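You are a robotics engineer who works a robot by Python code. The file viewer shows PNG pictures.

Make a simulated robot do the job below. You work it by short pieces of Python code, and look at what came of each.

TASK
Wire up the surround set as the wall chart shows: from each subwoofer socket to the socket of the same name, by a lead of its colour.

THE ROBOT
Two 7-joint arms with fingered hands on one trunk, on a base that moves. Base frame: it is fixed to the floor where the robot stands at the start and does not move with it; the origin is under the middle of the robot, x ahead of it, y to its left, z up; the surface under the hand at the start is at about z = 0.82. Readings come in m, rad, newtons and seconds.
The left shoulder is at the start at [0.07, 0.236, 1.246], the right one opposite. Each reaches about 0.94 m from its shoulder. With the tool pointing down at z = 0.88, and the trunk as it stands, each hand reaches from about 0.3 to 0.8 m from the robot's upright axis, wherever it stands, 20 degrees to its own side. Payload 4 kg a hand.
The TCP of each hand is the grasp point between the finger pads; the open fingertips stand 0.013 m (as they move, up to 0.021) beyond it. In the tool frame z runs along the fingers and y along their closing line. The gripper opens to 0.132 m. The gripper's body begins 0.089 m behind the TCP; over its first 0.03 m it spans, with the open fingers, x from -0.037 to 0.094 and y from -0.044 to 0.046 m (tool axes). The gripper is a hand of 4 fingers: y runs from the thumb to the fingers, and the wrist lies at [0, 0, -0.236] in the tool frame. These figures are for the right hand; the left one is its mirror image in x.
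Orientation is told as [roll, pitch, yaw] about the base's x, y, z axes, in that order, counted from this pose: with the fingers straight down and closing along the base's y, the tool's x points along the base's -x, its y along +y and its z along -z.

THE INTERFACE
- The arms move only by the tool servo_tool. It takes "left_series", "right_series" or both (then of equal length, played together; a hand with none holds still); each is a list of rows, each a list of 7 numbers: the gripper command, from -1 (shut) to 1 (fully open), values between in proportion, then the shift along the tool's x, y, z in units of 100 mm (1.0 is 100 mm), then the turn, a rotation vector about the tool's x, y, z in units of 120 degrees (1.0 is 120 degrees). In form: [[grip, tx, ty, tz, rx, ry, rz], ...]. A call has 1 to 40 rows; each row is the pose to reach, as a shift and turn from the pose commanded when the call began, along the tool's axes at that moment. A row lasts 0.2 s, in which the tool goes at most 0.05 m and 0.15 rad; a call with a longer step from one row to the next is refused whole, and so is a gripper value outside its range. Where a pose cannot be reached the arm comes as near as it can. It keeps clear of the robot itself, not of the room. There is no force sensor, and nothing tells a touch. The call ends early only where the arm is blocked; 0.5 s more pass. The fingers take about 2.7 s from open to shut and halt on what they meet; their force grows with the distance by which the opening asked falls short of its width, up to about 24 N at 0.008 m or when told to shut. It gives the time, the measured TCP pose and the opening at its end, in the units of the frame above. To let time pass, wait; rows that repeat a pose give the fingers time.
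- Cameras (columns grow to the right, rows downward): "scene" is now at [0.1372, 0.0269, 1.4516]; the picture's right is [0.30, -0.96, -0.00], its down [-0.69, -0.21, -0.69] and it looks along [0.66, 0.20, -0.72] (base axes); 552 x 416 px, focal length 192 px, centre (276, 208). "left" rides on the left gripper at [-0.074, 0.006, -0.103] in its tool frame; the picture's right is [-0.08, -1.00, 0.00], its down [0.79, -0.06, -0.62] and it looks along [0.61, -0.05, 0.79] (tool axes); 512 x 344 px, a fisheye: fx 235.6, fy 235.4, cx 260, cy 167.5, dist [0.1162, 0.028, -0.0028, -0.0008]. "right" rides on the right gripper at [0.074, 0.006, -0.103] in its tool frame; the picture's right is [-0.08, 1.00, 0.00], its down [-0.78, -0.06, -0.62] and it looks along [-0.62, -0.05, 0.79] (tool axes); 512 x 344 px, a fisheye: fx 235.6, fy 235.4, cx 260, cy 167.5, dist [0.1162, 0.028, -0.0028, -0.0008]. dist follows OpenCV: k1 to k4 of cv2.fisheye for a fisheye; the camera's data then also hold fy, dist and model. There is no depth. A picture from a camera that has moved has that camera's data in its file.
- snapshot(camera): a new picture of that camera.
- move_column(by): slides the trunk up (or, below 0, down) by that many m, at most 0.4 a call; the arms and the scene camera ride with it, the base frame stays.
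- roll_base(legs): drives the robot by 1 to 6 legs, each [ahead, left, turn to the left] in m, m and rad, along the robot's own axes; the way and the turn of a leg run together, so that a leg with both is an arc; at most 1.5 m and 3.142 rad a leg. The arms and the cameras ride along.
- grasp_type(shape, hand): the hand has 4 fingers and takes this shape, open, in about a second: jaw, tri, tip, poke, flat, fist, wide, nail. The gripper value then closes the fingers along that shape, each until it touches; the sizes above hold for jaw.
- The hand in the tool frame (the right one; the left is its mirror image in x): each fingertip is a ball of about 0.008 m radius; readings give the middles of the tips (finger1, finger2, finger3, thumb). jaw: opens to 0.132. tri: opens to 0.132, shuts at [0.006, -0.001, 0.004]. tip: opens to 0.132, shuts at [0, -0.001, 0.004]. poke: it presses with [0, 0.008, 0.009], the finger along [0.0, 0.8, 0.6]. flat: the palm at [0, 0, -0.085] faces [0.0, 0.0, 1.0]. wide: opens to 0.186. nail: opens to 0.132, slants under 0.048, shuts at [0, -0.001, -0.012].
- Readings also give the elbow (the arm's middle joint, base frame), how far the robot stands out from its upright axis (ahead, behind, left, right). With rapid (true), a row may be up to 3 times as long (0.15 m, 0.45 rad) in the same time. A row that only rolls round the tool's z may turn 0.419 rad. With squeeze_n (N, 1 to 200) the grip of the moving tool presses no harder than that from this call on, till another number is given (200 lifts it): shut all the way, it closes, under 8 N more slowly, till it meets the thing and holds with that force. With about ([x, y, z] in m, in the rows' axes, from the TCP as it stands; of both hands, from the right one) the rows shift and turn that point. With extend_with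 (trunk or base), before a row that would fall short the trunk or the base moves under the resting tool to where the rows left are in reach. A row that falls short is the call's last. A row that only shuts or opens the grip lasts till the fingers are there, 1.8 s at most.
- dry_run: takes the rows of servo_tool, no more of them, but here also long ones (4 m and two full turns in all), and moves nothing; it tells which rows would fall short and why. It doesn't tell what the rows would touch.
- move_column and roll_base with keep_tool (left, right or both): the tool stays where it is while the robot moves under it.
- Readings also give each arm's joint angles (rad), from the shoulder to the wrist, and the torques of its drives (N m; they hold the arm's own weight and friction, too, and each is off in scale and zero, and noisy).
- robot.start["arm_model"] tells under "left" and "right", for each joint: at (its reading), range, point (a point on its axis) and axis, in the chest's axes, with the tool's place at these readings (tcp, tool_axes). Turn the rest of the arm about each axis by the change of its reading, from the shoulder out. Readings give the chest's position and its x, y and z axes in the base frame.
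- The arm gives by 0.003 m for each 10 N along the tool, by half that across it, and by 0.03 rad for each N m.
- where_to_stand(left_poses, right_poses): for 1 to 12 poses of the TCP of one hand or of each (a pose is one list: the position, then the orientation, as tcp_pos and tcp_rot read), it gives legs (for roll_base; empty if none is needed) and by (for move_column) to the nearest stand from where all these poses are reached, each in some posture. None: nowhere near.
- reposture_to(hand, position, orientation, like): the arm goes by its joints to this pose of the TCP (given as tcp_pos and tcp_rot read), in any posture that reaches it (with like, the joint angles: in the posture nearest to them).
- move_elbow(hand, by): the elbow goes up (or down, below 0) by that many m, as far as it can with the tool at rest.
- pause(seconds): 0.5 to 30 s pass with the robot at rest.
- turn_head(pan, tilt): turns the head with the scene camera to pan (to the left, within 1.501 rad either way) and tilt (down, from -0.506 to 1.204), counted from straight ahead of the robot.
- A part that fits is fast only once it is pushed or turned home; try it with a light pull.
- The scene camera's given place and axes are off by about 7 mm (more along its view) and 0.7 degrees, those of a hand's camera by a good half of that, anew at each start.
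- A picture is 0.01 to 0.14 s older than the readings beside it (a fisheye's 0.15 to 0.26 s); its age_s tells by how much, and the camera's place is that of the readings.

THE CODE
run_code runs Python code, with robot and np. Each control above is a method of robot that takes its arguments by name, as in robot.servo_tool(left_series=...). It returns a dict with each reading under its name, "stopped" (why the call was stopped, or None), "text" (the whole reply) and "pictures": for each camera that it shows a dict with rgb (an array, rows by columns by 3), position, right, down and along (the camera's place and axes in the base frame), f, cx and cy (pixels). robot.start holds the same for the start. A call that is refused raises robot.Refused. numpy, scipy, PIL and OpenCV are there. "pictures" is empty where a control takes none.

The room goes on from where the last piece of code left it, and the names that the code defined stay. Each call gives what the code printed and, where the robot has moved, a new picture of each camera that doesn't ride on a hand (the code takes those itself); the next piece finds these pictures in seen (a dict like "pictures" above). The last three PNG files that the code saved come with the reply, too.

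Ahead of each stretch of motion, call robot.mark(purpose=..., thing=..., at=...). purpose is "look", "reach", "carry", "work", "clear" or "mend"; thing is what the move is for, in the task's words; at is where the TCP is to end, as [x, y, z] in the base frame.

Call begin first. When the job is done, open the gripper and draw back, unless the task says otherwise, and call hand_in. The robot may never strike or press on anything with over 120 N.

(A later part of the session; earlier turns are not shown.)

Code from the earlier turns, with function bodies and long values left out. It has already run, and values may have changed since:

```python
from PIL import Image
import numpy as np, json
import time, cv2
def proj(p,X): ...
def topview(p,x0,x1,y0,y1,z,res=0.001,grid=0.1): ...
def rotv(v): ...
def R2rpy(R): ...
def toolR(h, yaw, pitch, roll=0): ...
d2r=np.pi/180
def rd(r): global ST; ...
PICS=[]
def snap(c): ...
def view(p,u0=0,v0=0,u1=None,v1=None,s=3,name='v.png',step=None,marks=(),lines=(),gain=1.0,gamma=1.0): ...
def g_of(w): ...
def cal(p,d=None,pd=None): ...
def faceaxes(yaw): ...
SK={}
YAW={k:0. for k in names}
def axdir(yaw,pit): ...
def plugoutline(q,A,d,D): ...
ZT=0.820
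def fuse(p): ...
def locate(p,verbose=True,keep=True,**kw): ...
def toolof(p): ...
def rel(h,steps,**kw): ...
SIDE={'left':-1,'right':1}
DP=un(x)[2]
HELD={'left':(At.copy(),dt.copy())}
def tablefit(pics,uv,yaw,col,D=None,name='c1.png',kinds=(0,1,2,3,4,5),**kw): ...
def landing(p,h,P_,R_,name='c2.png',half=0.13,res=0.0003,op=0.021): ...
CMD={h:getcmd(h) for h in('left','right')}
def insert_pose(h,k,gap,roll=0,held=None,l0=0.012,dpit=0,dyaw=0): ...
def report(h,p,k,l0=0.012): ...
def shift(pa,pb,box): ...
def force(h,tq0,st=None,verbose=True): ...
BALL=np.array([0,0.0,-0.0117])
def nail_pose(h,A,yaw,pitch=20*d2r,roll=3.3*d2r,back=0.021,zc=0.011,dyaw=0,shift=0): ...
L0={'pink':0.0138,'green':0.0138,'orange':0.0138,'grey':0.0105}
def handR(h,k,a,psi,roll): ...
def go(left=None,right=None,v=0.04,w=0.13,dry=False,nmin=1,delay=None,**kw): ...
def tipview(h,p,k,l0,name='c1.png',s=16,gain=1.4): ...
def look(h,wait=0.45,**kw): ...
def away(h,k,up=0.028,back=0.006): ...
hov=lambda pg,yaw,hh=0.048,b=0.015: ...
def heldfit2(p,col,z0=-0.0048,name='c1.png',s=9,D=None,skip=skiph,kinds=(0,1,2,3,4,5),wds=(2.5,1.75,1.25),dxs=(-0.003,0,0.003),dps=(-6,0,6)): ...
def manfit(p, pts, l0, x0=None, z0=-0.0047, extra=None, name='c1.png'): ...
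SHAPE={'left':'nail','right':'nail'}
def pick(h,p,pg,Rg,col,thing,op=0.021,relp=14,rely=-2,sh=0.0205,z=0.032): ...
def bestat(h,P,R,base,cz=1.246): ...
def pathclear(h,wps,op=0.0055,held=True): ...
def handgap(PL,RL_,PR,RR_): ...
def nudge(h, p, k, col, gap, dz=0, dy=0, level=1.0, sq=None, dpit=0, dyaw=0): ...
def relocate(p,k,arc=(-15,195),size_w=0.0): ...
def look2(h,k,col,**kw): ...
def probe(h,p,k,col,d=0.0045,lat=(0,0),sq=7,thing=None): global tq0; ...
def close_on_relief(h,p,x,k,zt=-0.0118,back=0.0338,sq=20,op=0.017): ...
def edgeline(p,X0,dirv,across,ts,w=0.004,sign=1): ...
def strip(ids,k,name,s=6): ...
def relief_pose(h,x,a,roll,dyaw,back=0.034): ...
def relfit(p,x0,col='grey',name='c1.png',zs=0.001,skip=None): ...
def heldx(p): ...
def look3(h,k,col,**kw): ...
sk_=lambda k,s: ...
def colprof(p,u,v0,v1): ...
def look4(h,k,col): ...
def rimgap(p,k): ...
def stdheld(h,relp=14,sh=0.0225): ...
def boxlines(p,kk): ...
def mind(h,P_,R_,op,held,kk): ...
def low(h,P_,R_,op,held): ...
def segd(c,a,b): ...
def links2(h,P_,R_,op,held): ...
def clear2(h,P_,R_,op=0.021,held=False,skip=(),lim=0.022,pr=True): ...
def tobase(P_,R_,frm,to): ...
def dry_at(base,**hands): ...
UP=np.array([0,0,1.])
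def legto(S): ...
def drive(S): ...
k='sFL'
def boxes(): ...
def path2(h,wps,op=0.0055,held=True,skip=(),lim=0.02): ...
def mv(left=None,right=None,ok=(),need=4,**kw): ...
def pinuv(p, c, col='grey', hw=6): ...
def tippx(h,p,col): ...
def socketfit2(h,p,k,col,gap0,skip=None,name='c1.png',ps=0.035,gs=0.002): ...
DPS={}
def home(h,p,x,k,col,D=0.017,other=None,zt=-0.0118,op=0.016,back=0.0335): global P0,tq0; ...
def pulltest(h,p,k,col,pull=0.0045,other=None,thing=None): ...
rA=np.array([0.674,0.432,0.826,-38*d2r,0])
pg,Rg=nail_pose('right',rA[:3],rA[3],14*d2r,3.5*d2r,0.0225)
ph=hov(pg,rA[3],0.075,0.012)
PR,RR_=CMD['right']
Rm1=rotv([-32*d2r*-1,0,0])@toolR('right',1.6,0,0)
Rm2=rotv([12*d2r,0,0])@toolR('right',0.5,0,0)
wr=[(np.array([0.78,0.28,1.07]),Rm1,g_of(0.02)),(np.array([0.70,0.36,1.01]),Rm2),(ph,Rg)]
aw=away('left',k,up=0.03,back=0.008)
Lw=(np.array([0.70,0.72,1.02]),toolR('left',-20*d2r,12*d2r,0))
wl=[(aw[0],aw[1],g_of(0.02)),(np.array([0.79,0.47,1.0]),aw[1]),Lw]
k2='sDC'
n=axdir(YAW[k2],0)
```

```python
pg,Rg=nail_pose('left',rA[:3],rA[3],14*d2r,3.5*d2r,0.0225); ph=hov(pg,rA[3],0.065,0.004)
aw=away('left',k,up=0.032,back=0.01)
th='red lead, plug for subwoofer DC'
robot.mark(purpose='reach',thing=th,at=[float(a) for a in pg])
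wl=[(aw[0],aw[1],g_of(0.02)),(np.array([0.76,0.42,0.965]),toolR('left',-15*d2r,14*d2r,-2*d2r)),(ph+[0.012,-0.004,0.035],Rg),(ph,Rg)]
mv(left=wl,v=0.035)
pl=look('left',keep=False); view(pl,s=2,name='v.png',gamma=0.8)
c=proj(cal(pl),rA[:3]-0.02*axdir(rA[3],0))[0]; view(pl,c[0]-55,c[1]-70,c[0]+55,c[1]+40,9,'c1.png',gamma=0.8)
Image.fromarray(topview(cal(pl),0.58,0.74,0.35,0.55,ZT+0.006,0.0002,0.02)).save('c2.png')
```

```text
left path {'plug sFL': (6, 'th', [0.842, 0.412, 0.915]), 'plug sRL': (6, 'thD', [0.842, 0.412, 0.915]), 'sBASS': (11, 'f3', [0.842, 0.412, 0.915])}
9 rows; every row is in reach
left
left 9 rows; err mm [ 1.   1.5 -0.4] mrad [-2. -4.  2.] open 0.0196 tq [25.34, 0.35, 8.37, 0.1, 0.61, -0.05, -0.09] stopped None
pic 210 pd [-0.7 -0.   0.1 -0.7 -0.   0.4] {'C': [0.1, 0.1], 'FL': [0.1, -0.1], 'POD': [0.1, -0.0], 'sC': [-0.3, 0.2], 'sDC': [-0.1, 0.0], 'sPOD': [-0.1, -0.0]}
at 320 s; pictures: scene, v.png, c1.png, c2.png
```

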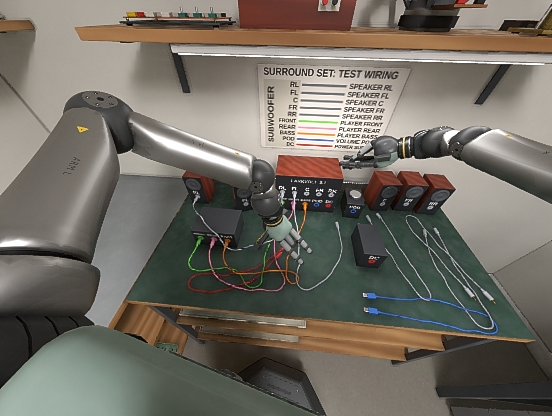

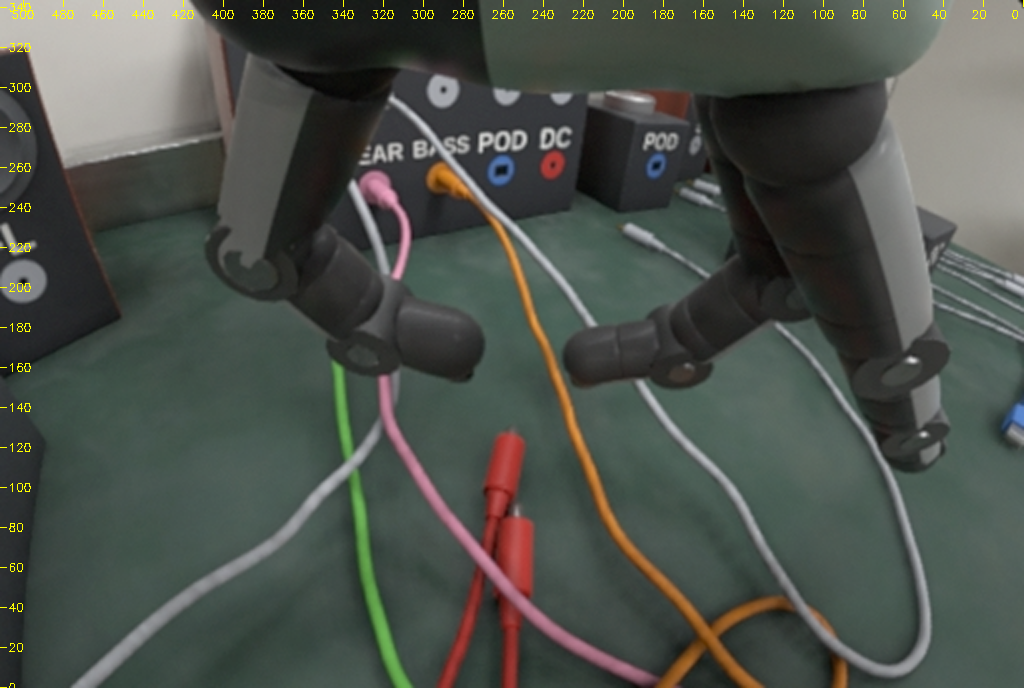

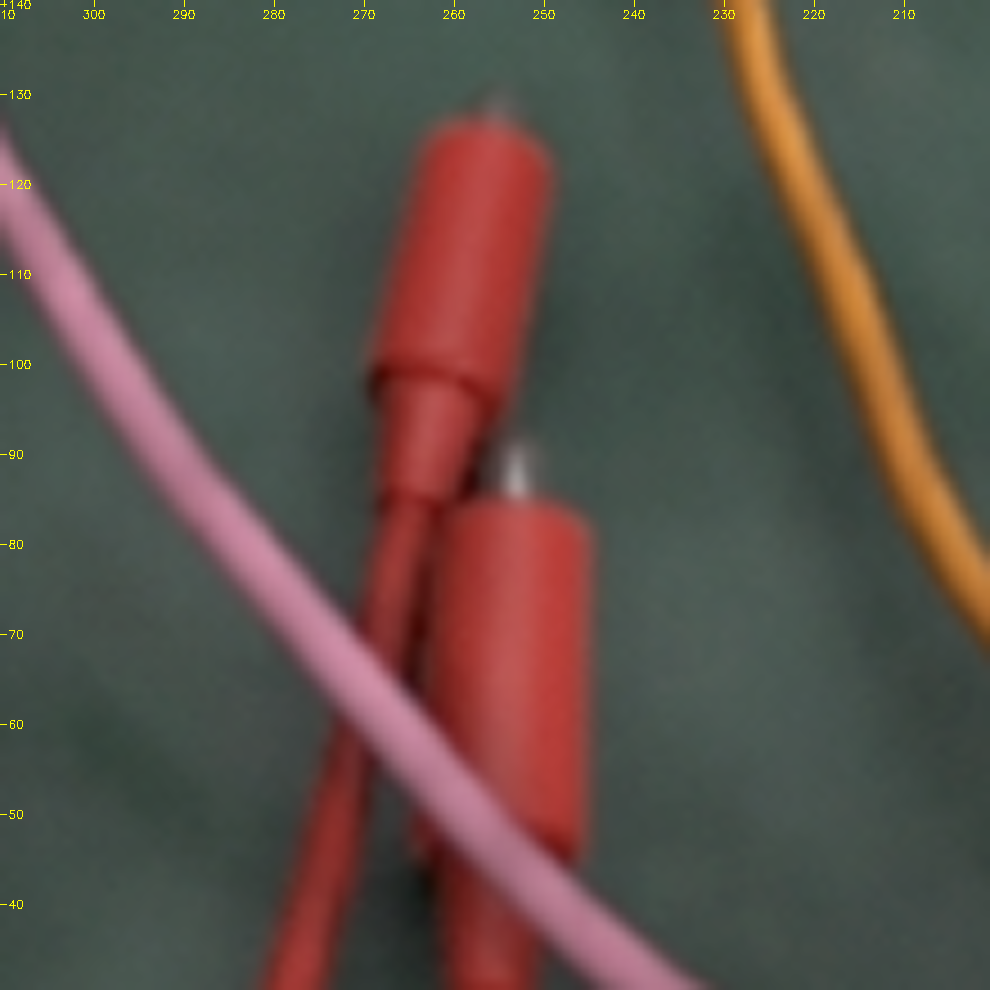

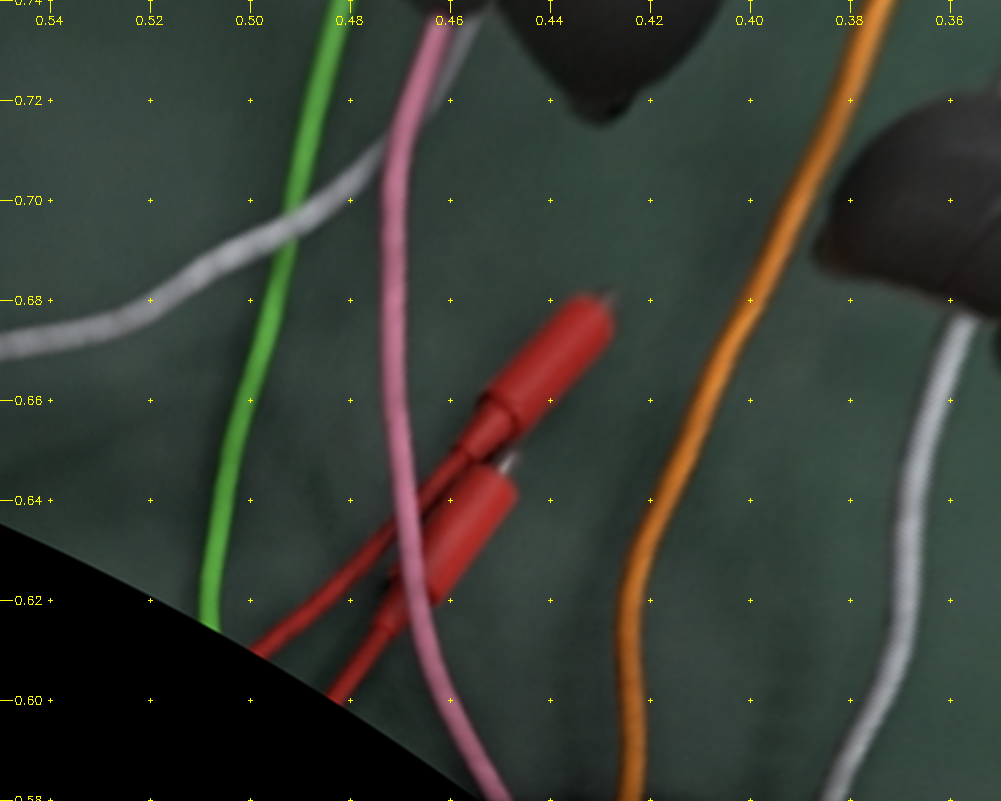

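```python
rA=np.array([0.6765,0.432,0.826,-42*d2r,0])
try:
    x=tablefit([pl],rA[:3],rA[3],'red',name='c1.png',free=('R','L','r1','l1'))
    rA=tablefit([pl],rA[:3],rA[3],'red',name='c1.png')
    rB=tablefit([pl],np.array([0.6425,0.4515,0.826]),-36*d2r,'red',name='c2.png',skip=lambda k,s:(k==0 and s>0.6) or k in(2,3,4,5))
except Exception as e: print('err',e)
c=proj(cal(PICS[191]),np.array([0.676,0.432,0.826]))[0]; print(c); view(PICS[191],405,0,475,45,14,'v.png',gamma=0.8,step=5)
```

```text
fit A [0.6753 0.4328 0.8257] yaw -42.7 pit 0.4 {'R': np.float64(5.89), 'L': np.float64(24.89), 'r1': np.float64(3.15), 'l1': np.float64(11.48)} n 75 med 0.12 out 10 sd [0.23 0.2  0.3 ] [0.2 1.1]
fit A [0.6753 0.4327 0.8255] yaw -42.9 pit -1.0 {} n 74 med 0.16 out 11 sd [0.23 0.2  0.28] [0.2 0.5]
fit A [0.6426 0.4518 0.8255] yaw -38.2 pit -0.1 {} n 34 med 0.22 out 5 sd [0.19 0.17 0.29] [0.6 1.1]
[424.49748093  23.59337843]
at 320 s; pictures: c1.png, c2.png, v.png
```

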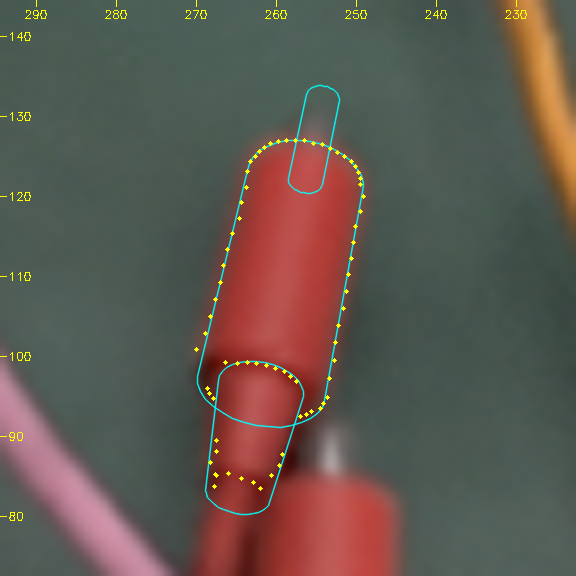

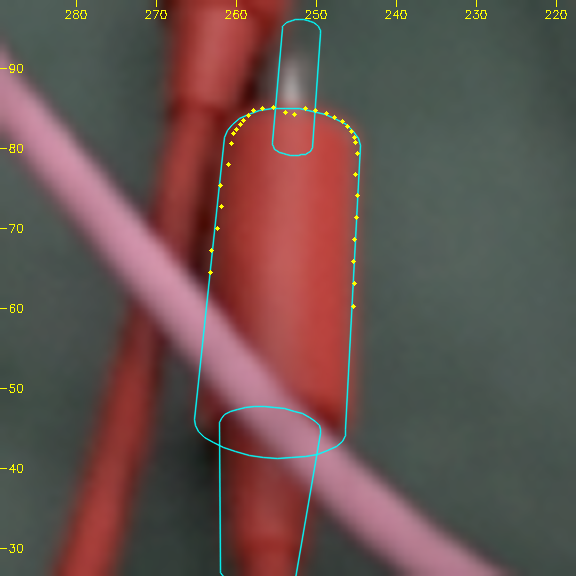

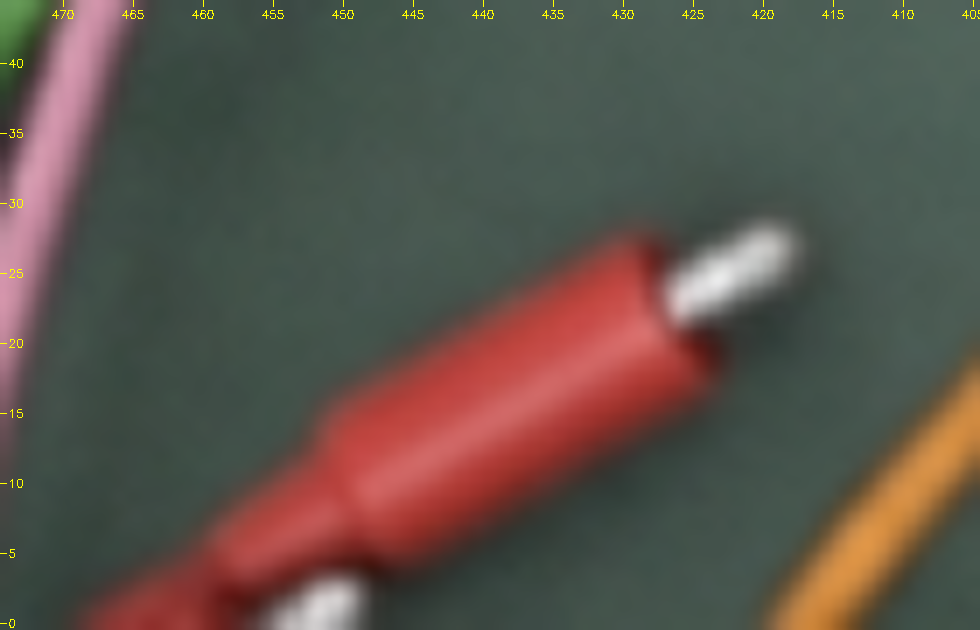

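```python
p191=PICS[191]; q=cal(p191); d=axdir(rA[3],0)
for l in(0,0.008,0.009,0.010): print(l,proj(q,rA[:3]+d*l)[0].round(1),proj(cal(pl),rB[:3]+axdir(rB[3],0)*l+UP*0.0017)[0].round(1))
Y=pl['rgb'].astype(float)@np.array([0.299,0.587,0.114]); print(Y[84:97,250:257].round(0))
pg,Rg=nail_pose('left',rA[:3],rA[3],13*d2r,4*d2r,0.022,dyaw=-2.5*d2r); landing(pl,'left',pg,Rg,'v.png',op=0.02)
a=view(PICS[195],215,220,250,255,14,None,gamma=0.8,step=5); b=view(PICS[195],402,302,437,337,14,None,gamma=0.8,step=5); Image.fromarray(np.concatenate([a,b],1)).save('c1.png')
```

```text
0 [425.2  23. ] [252.7  81.7]
0.008 [418.2  27.1] [252.   91.4]
0.009 [417.3  27.6] [251.9  92.6]
0.01 [416.4  28.2] [251.8  93.8]
[[ 79.  87.  96.  96.  87.  78.  70.]
 [ 71.  80.  99. 108.  90.  68.  58.]
 [ 64.  76. 106. 135. 107.  67.  47.]
 [ 63.  73. 103. 137. 108.  64.  42.]
 [ 63.  70.  93. 127.  99.  58.  43.]
 [ 64.  71.  87. 112.  88.  56.  41.]
 [ 62.  70.  82.  95.  78.  53.  37.]
 [ 58.  65.  70.  75.  63.  48.  34.]
 [ 56.  56.  59.  57.  52.  43.  37.]
 [ 52.  50.  51.  51.  49.  43.  38.]
 [ 51.  47.  48.  49.  48.  45.  36.]
 [ 49.  47.  48.  50.  49.  43.  37.]
 [ 49.  45.  47.  51.  51.  44.  40.]]
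bottoms mm: th 0.4  thD 7.2  thP 30.2  f2 3.0  f2D 11.9  f2P 38.0  f1 4.6  f1D 15.2  f3 15.0  f3D 25.5  f3P 50.2  f3K 84.9  cam 63.3
at 320 s; pictures: v.png, c1.png
```

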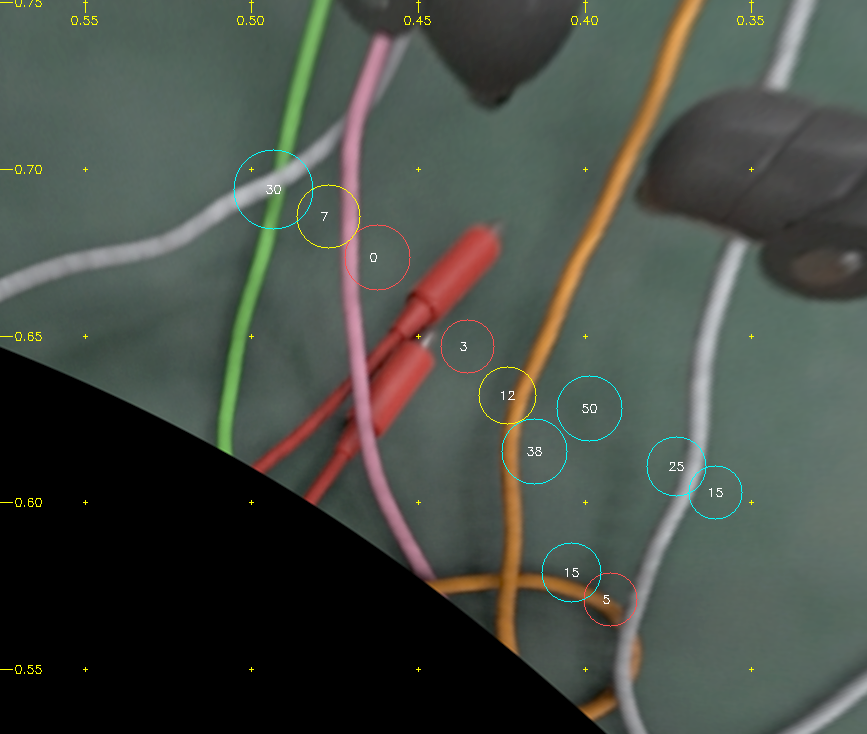

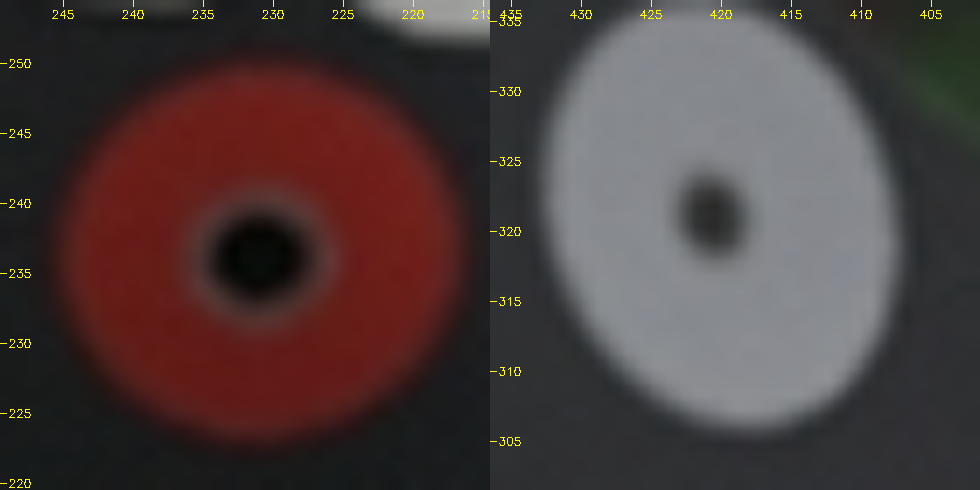

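```python
L0['red']=0.008; k='sDC'
pg,Rg=nail_pose('left',rA[:3],rA[3],13*d2r,4*d2r,0.022,dyaw=-2.5*d2r)
pl,ok=pick('left',pl,pg,Rg,'red',th,op=0.02,relp=12,rely=-3,sh=0.022,z=0.028); print(ok); view(pl,s=2,name='v.png',gamma=0.8)
```

```text
left grab: err [-0.3 -1.1  0.8] open 0.0053 stopped None [[-0.0234, 0.101, -0.0114], [0.0004, 0.0095, -0.0114], [0.0222, 0.0875, -0.0016], [0.0001, -0.0146, -0.0118]]
left 3 rows; err mm [-0.6 -1.9 -0.9] mrad [-4. -3.  5.] open 0.005 tq [27.0, -0.16, 8.58, 0.32, 0.6, 0.03, -0.11] stopped None
pic 211 pd [-0.  -0.4  0.8 -1.2 -1.  -0.4] {'POD': [0.1, 0.1], 'sDC': [-0.1, 0.1], 'sPOD': [-0.2, 0.0]}
held: score 31 of 45; in tool [21.6 -2.3 -1.8] rel pitch 8.0 yaw -0.9 axis at x=0 [ 0.  -2.  -4.9]
True
at 324 s; pictures: scene, c2.png, v.png
```

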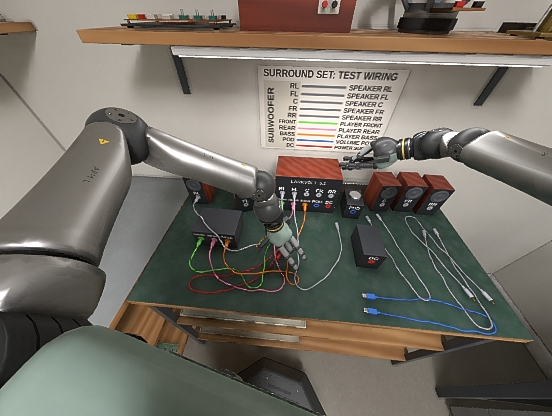

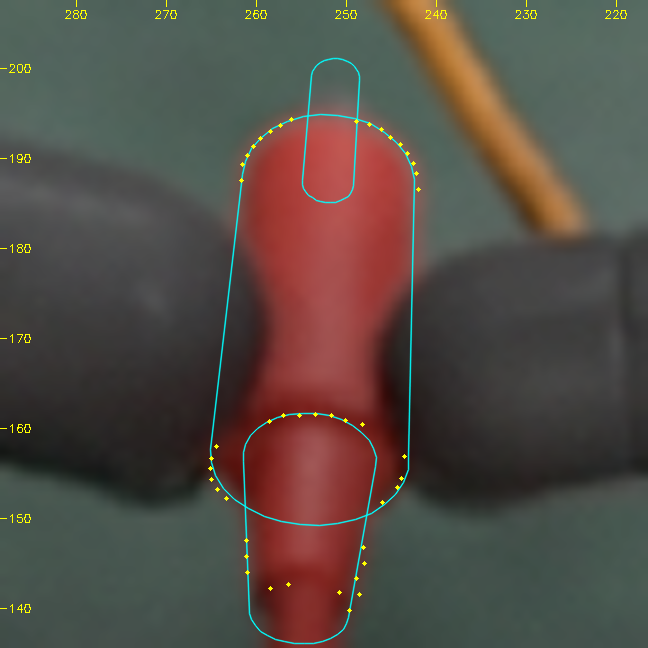

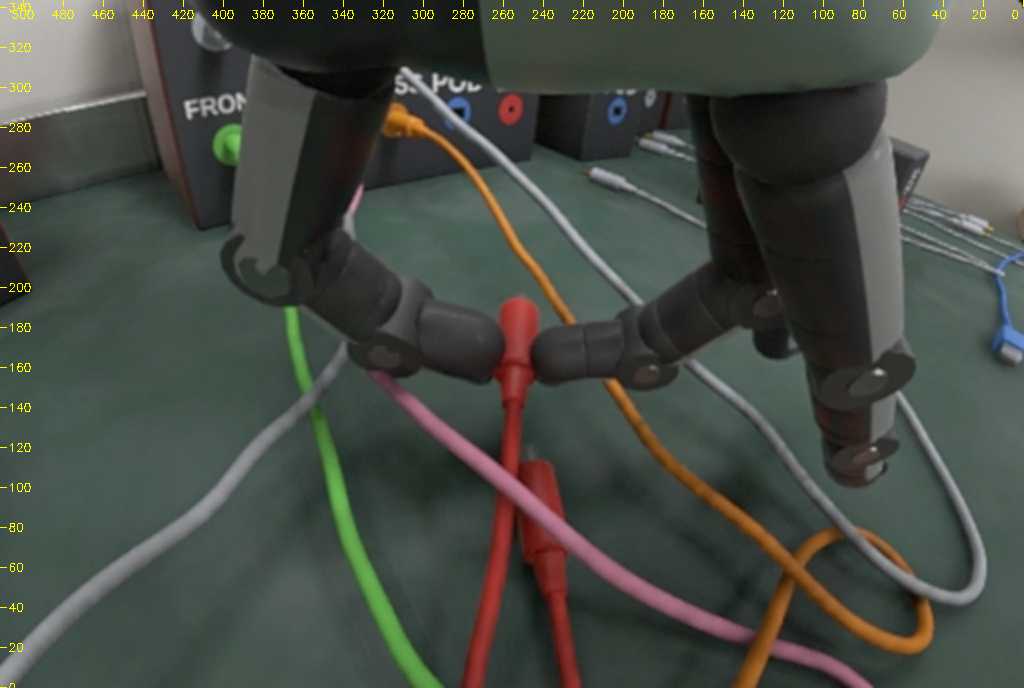

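```python
tp=insert_pose('left',k,0.010,45*d2r,l0=L0['red'],dyaw=-1*d2r,dpit=1*d2r)
def rolled(h,yaw,pit,roll): return rotv([0,0,yaw])@rotv([SIDE[h]*roll,0,0])@toolR(h,0,pit)
wl=[(np.array([0.695,0.405,0.888]),rolled('left',-44*d2r,13*d2r,12*d2r)),(np.array([0.775,0.285,0.89]),rolled('left',-28*d2r,11*d2r,36*d2r)),(tp[0]+np.array([-0.022,-0.004,0.008]),rolled('left',-8*d2r,10*d2r,44*d2r)),tp]
robot.mark(purpose='carry',thing=th,at=[float(a) for a in tp[0]])
mv(left=wl,v=0.025,w=0.11,squeeze_n=12)
pl=look('left',keep=False); view(pl,s=2,name='v.png',gamma=0.8)
heldfit2(pl,'red'); report('left',pl,k,L0['red']); tipview('left',pl,k,L0['red'],name='c2.png')
```

```text
left path {'POD': (9, 'f3', [0.831, 0.257, 0.863]), 'sBASS': (13, 'body-25,-30,-105', [0.833, 0.258, 0.862]), 'plug sBASS': (17, 'thPK3', [0.833, 0.258, 0.862]), 'plug sFL': (17, 'body-25,-30,-140', [0.833, 0.258, 0.862])}
15 rows; every row is in reach
left
left 15 rows; err mm [-0.9 -1.1  0.6] mrad [-5. -7.  3.] open 0.0044 tq [33.08, 0.21, 8.47, 1.17, 1.54, 0.21, -0.08] stopped None
pic 212 pd [ 0.6  0.8 -0.6  0.3  0.1  1.7] {'FR': [-0.0, 0.1], 'POD': [0.1, 0.1], 'sDC': [-0.0, -0.0], 'sPOD': [0.1, -0.0], 'sRR': [-0.1, 0.0]}
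held: score 24 of 41; in tool [20.2 -1.9 -3.2] rel pitch 4.0 yaw 0.1 axis at x=0 [ 0.  -1.9 -4.6]
tip - socket mm: depth -11.8 left 0.8 up 0.7 | axis yaw 1.4 pitch 4.9
at 329 s; pictures: scene, v.png, c1.png, c2.png
```

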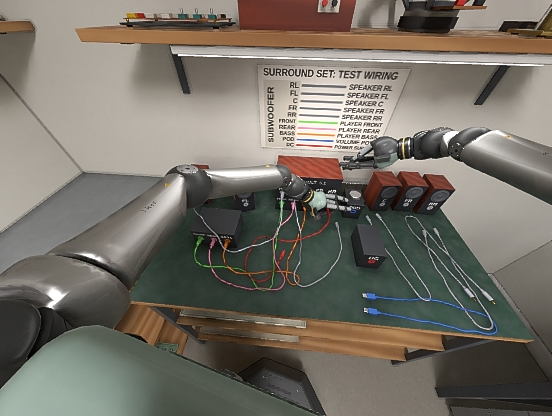

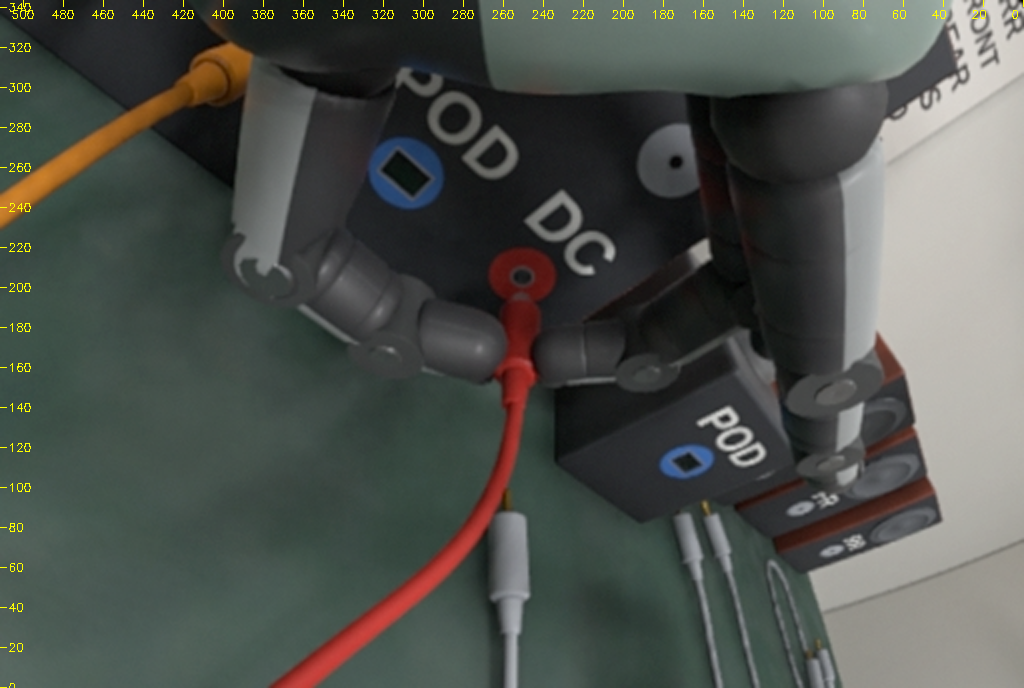

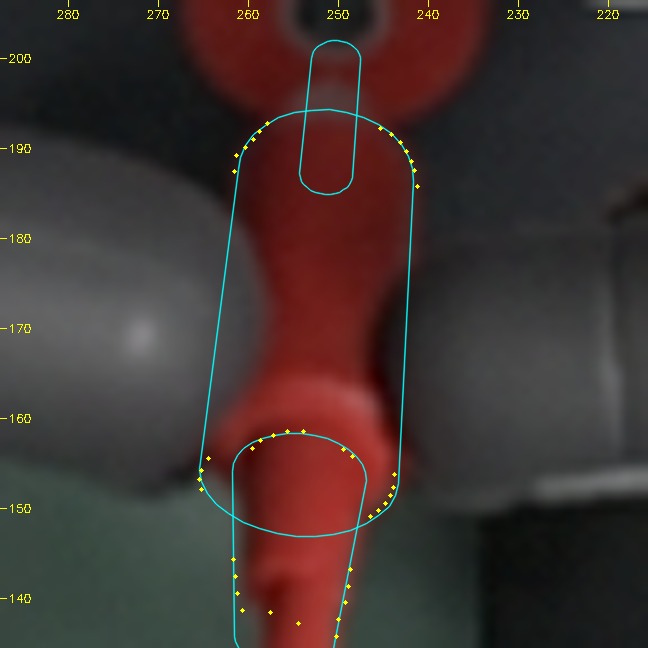

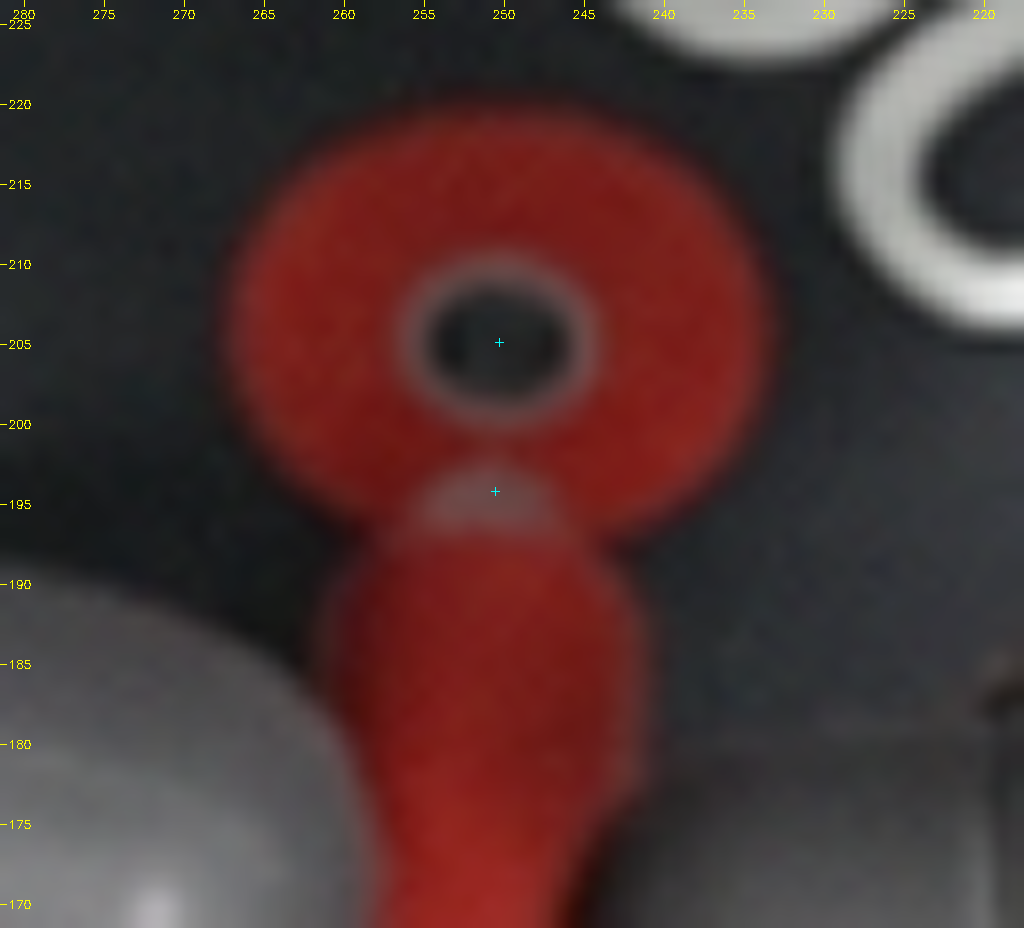

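```python
pa_=PICS[211]
ims=[view(p,236,132,268,204,12,None,gamma=0.6,gain=1.2,step=5) for p in(pa_,pl)]; Image.fromarray(np.concatenate(ims,1)).save('c1.png')
for p in(pa_,pl):
    A=p['rgb'].astype(float); Y=A@np.array([0.299,0.587,0.114])
    print('front',[(v,int(Y[v,251]),int(A[v,251,0]-A[v,251,1])) for v in range(191,201)]); print('rel',[(v,int(Y[v,253:256].mean())) for v in range(157,168)]); print('end',[(v,int(Y[v,254:257].mean())) for v in range(139,149)])
```

```text
front [(191, 93, 114), (192, 93, 113), (193, 91, 100), (194, 90, 71), (195, 85, 37), (196, 77, 10), (197, 72, -4), (198, 68, -11), (199, 66, -17), (200, 66, -19)]
rel [(157, 77), (158, 75), (159, 71), (160, 59), (161, 44), (162, 41), (163, 47), (164, 55), (165, 67), (166, 74), (167, 73)]
end [(139, 48), (140, 48), (141, 48), (142, 46), (143, 43), (144, 43), (145, 55), (146, 67), (147, 70), (148, 70)]
front [(191, 29, 56), (192, 29, 52), (193, 32, 43), (194, 40, 31), (195, 41, 22), (196, 41, 22), (197, 38, 31), (198, 30, 39), (199, 29, 38), (200, 33, 29)]
rel [(157, 48), (158, 46), (159, 43), (160, 49), (161, 58), (162, 60), (163, 61), (164, 58), (165, 45), (166, 39), (167, 37)]
end [(139, 43), (140, 42), (141, 40), (142, 42), (143, 54), (144, 59), (145, 54), (146, 52), (147, 51), (148, 51)]
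at 329 s; pictures: c1.png
```

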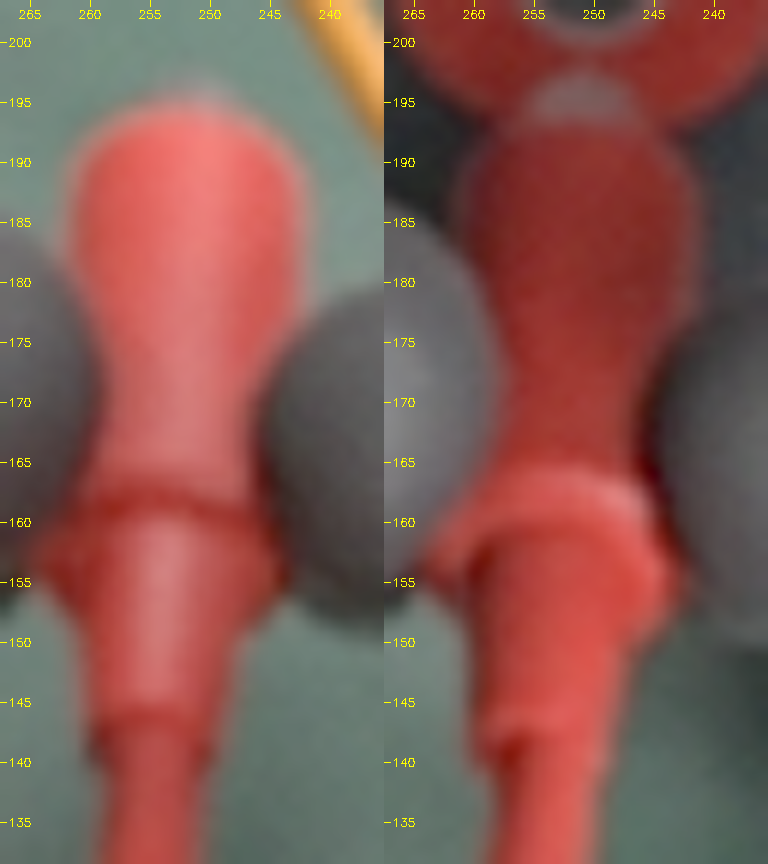

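```python
heldfit2(pa_,'red',name=None); H0=HELD['left']
x=manfit(pa_,{'front':(252.0,194.6),'rel':(253.7,160.7),'end':(254.3,142.6),'L':(264.8,156.3),'R':(243.3,155.5)},0.008)
relocate(pl,k,arc=(-60,150))
x=manfit(pl,{'front':(251.2,193.8),'rel':(254.0,160.2),'end':(255.0,142.4),'L':(264.8,156),'R':(242.8,155.3)},0.008); HK=HELD['left']
report('left',pl,k,L0['red']); print(tippx('left',pl,'red'))
A,d=x[:3],axdir(x[3],x[4]); DPS['red']=dict(DP,r0=0.0025,l0=0.008)
view(pl,226,132,278,222,10,'c1.png',gamma=0.6,step=5,lines=plugoutline(cal(pl),A,d,DPS['red']))
for g in(0.001,-0.004): clear2('left',*insert_pose('left',k,g,45*d2r,l0=0.008,dyaw=-1*d2r),0.005,True)
```

```text
held: score 30 of 49; in tool [21.8 -2.3 -1.6] rel pitch 8.2 yaw -0.7 axis at x=0 [ 0.  -2.  -4.8]
res [ 0.2 -0.3  0.   1.1  0.5 -0.7  0.4  0.2 -0.8  0.   0.2] sd [0.4 0.4 0.4] [0.7 0.9]
in tool [21.5 -2.6 -1.6] rel pitch 8.0 yaw -1.7
pic 212 ring [250.4 205.2] n 59 others ['FR', 'POD', 'sPOD', 'sRR'] pd [ 0.6  0.7 -0.6  0.3  0.2  1.7] dist 158.5 by size 159.2
res [ 0.  -0.3 -0.7  1.2 -0.2 -0.9  0.3  0.2  0.2 -0.3  0.1] sd [0.5 0.4 0.4] [0.8 0.8]
in tool [21.  -2.1 -1.4] rel pitch 8.9 yaw -0.8
tip - socket mm: depth -10.8 left -0.7 up -1.3 | axis yaw -1.5 pitch 0.9
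[251.22179836 193.81041622]
clear sBASS body-25,-30,-105 4 | POD f3 9 | plug sFL body-25,-30,-140 15 | plug sBASS thPK3 17
clear sBASS body-25,-30,-105 -1 | POD f3 9 | plug sFL body-25,-30,-140 15 | plug sBASS thPK3 16
at 329 s; pictures: c1.png
```

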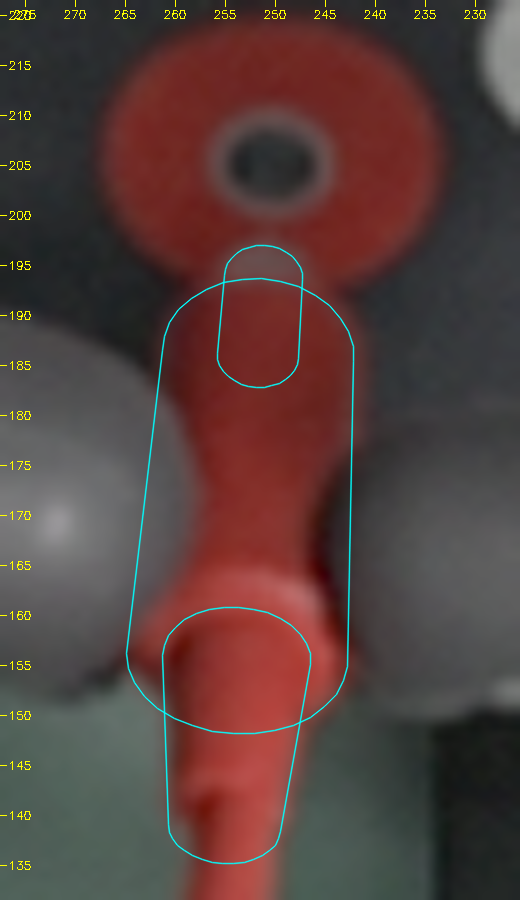

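```python
def look5(h,k,col,roll=0):
    time.sleep(0.45); p=locate(fuse(snap(h)),keep=False,verbose=False); o=SIDE[h]*roll/d2r; relocate(p,k,arc=(-15+o,195+o)); report(h,p,k,L0[col])
    P_,R_=toolof(p); At,dt=HELD[h]; q=cal(p); c=proj(q,SK[k])[0]
    a=view(p,c[0]-24,c[1]-62,c[0]+24,c[1]+20,11,None,gamma=0.65,gain=1.2,step=5); b=view(p,c[0]-24,c[1]-62,c[0]+24,c[1]+20,11,None,gamma=0.65,gain=1.2,step=5,marks=[c,tippx(h,p,col)],lines=plugoutline(q,P_+R_@At,R_@dt,DPS.get(col,DP)))
    Image.fromarray(np.concatenate([a,b],1)).save('c2.png'); return p
DPS['grey']=dict(DP,r0=0.0016,l0=0.0102)
p0_=pl; nudge('left',pl,k,'red',0.0012,dyaw=-0.8*d2r,dpit=0.3*d2r)
pl=look5('left',k,'red',45*d2r); print(shift(p0_,pl,(246,140,262,168)))
```

```text
nudge [9.6 0.4 1.5] [0.  0.6 0.7]
left 2 rows; err mm [ 0.5 -0.3 -0.5] mrad [-4. -6. -0.] open 0.0044 tq [32.91, 0.58, 8.54, 1.98, 1.51, 0.24, -0.12] stopped None
pic 213 ring [251.4 195.3] n 59 others ['FR', 'POD', 'sPOD'] pd [-0.6 -0.1 -0.5 -0.   0.5  0.6] dist 151.6 by size 152.3
tip - socket mm: depth -1.4 left -0.2 up 0.0 | axis yaw -1.0 pitch 0.2
(array([ 0.28, -0.01]), 0.976)
at 329 s; pictures: scene, c2.png
```

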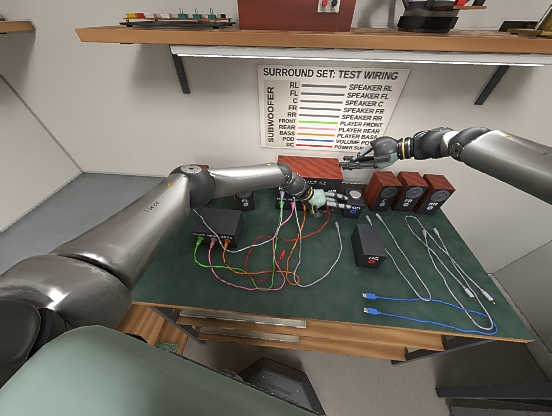

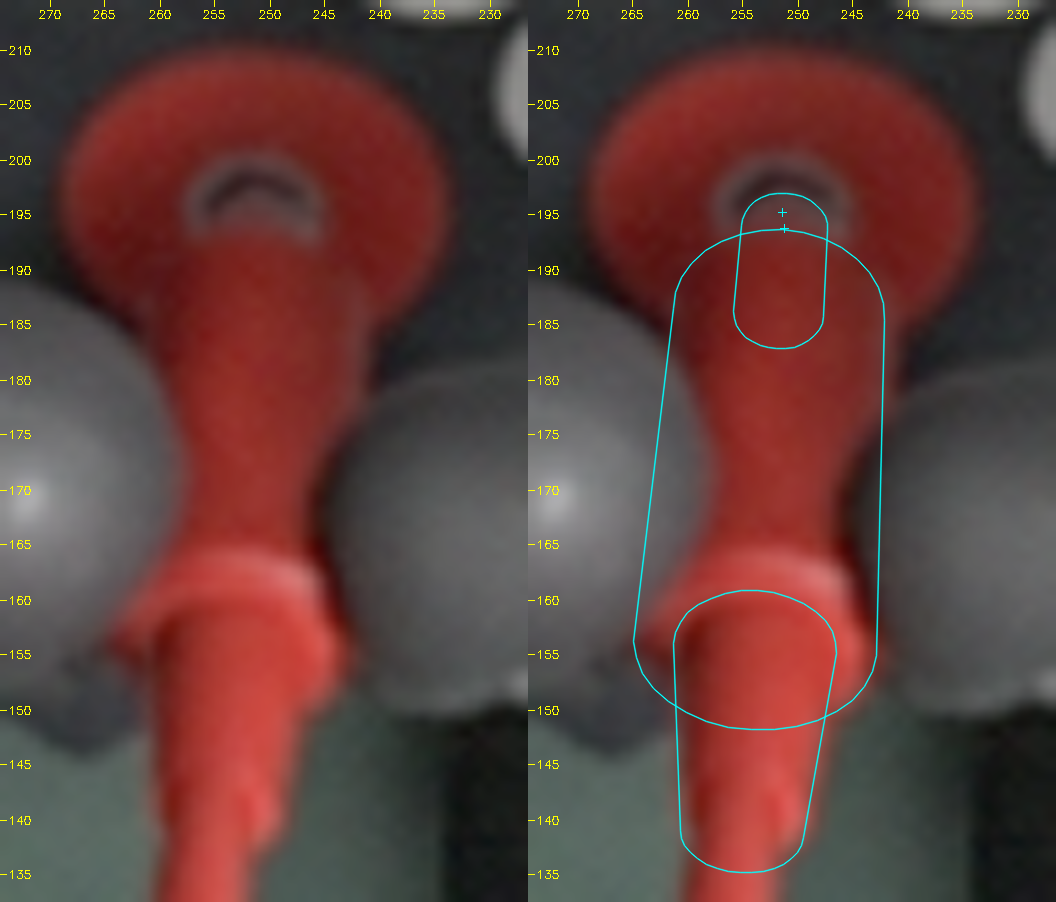

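```python
def feed3(h,k,d,dpsi=0,dpit=0,lat=(0,0),sq=12,m=3,pw=2.5):
    n,e1,e2=faceaxes(YAW[k]); c0,Rc=CMD[h]; st=[]; yv=Rc[:,1]*SIDE[h]; yv=yv-(yv@n)*n; yv/=np.linalg.norm(yv); up=np.cross(n,yv); l=e1*lat[0]+e2*lat[1]; piv=np.array([0,0,-0.005])
    for j in range(1,m+1):
        f=j/m; rv=(up*SIDE[h]*dpsi-yv*dpit)*f**pw; st.append((-1,n*d*f+l+Rc@piv-rotv(rv)@Rc@piv,rv))
    return rel(h,st,squeeze_n=sq)
n,e1,e2=faceaxes(YAW[k]); tq0=ST['left_joint torques']; P0=toolof(pl)[0]; p1_=pl
robot.mark(purpose='work',thing=th,at=[float(a) for a in CMD['left'][0]+n*0.008])
feed3('left',k,0.006,1.5*d2r,1.5*d2r,lat=(0.0001,0)); force('left',tq0)
pl=look5('left',k,'red',45*d2r); print('travel',((toolof(pl)[0]-P0)*1000).round(1),shift(p1_,pl,(246,140,262,168))); rimgap(pl,k); clear2('left',*toolof(pl),0.005,True)
```

```text
left 3 rows; err mm [-2.7  0.8  0.2] mrad [-1. -3. -2.] open 0.0041 tq [35.31, 1.04, 8.99, -0.06, 2.44, -0.32, -0.17] stopped None
force on world N [ 4.  -0.3  0.9] res [ 0.35 -0.33 -0.61 -0.68  0.03  0.07 -0.05]
pic 214 ring [253.  189.3] n 57 others ['FR', 'POD', 'sPOD', 'sRR'] pd [ 0.2 -0.9  0.  -0.8  0.   1.1] dist 149.5 by size 149.5
tip - socket mm: depth 2.6 left 0.4 up 1.9 | axis yaw -1.1 pitch 2.2
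travel [4.1 0.7 0.9] (array([-0.76, -0.44]), 0.965)
from v 189 [22 21 21 21 27 35 29 25 27 27 27 28 30 31 30 23 15 14 14 15 15 15 15 15]
clear sBASS body-25,-30,-105 2 | POD f3 11 | plug sFL body-25,-30,-140 15 | plug sBASS thPK3 17
at 330 s; pictures: scene, c2.png
```

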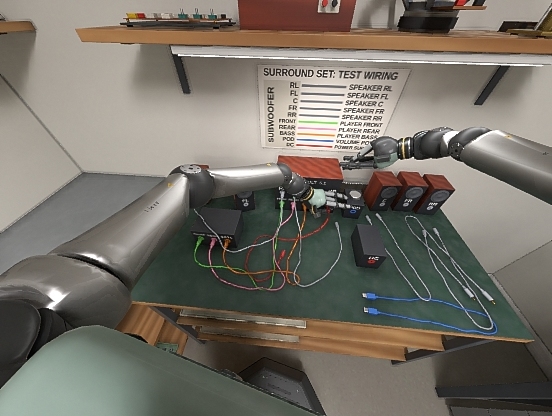

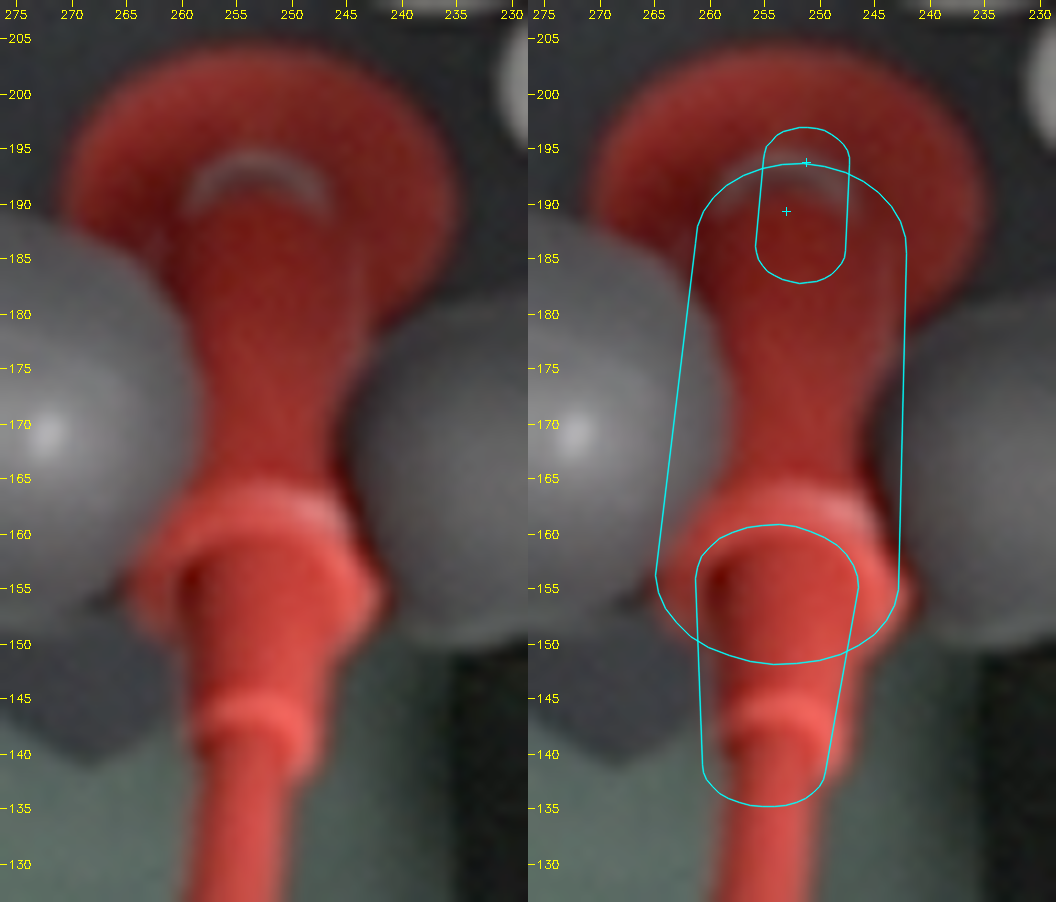

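```python
p2_=pl
feed3('left',k,0.0055,1.5*d2r,2*d2r,lat=(0,-0.0005),sq=200,pw=1); force('left',tq0)
pl=look5('left',k,'red',45*d2r); print('travel',((toolof(pl)[0]-P0)*1000).round(1),shift(p1_,pl,(246,140,262,168))); rimgap(pl,k); clear2('left',*toolof(pl),0.005,True); print(ST['left_fingertips'])
```

```text
left 3 rows; err mm [-4.9 -1.5 -1.5] mrad [2. 4. 1.] open 0.0028 tq [37.3, 1.63, 9.68, -4.45, 3.24, -1.16, -0.19] stopped None
force on world N [9.  0.3 1.1] res [ 0.26 -1.57 -0.71 -2.88  0.01  0.22 -0.07]
pic 215 ring [253.  188.5] n 56 others ['FR', 'POD', 'sPOD'] pd [-0.5 -0.3  0.2 -0.6 -0.   0.4] dist 147.0 by size 147.1
tip - socket mm: depth 4.9 left -0.3 up 1.3 | axis yaw -0.6 pitch 4.3
travel [ 6.5 -0.3 -0.7] (array([ 0.27, -0.87]), 0.973)
from v 188 [29 29 29 31 37 41 34 30 29 31 32 33 34 36 37 35 24 17 17 18 18 18 18 18]
clear sBASS body-25,-30,-105 2 | POD f3 9 | plug sFL body-25,-30,-140 15 | plug sBASS thPK3 16
[[-0.0234, 0.0847, 0.0008], [-0.0002, 0.0088, -0.0112], [0.023, 0.0776, 0.0033], [0.0001, -0.0146, -0.0118]]
at 332 s; pictures: scene, c2.png
```

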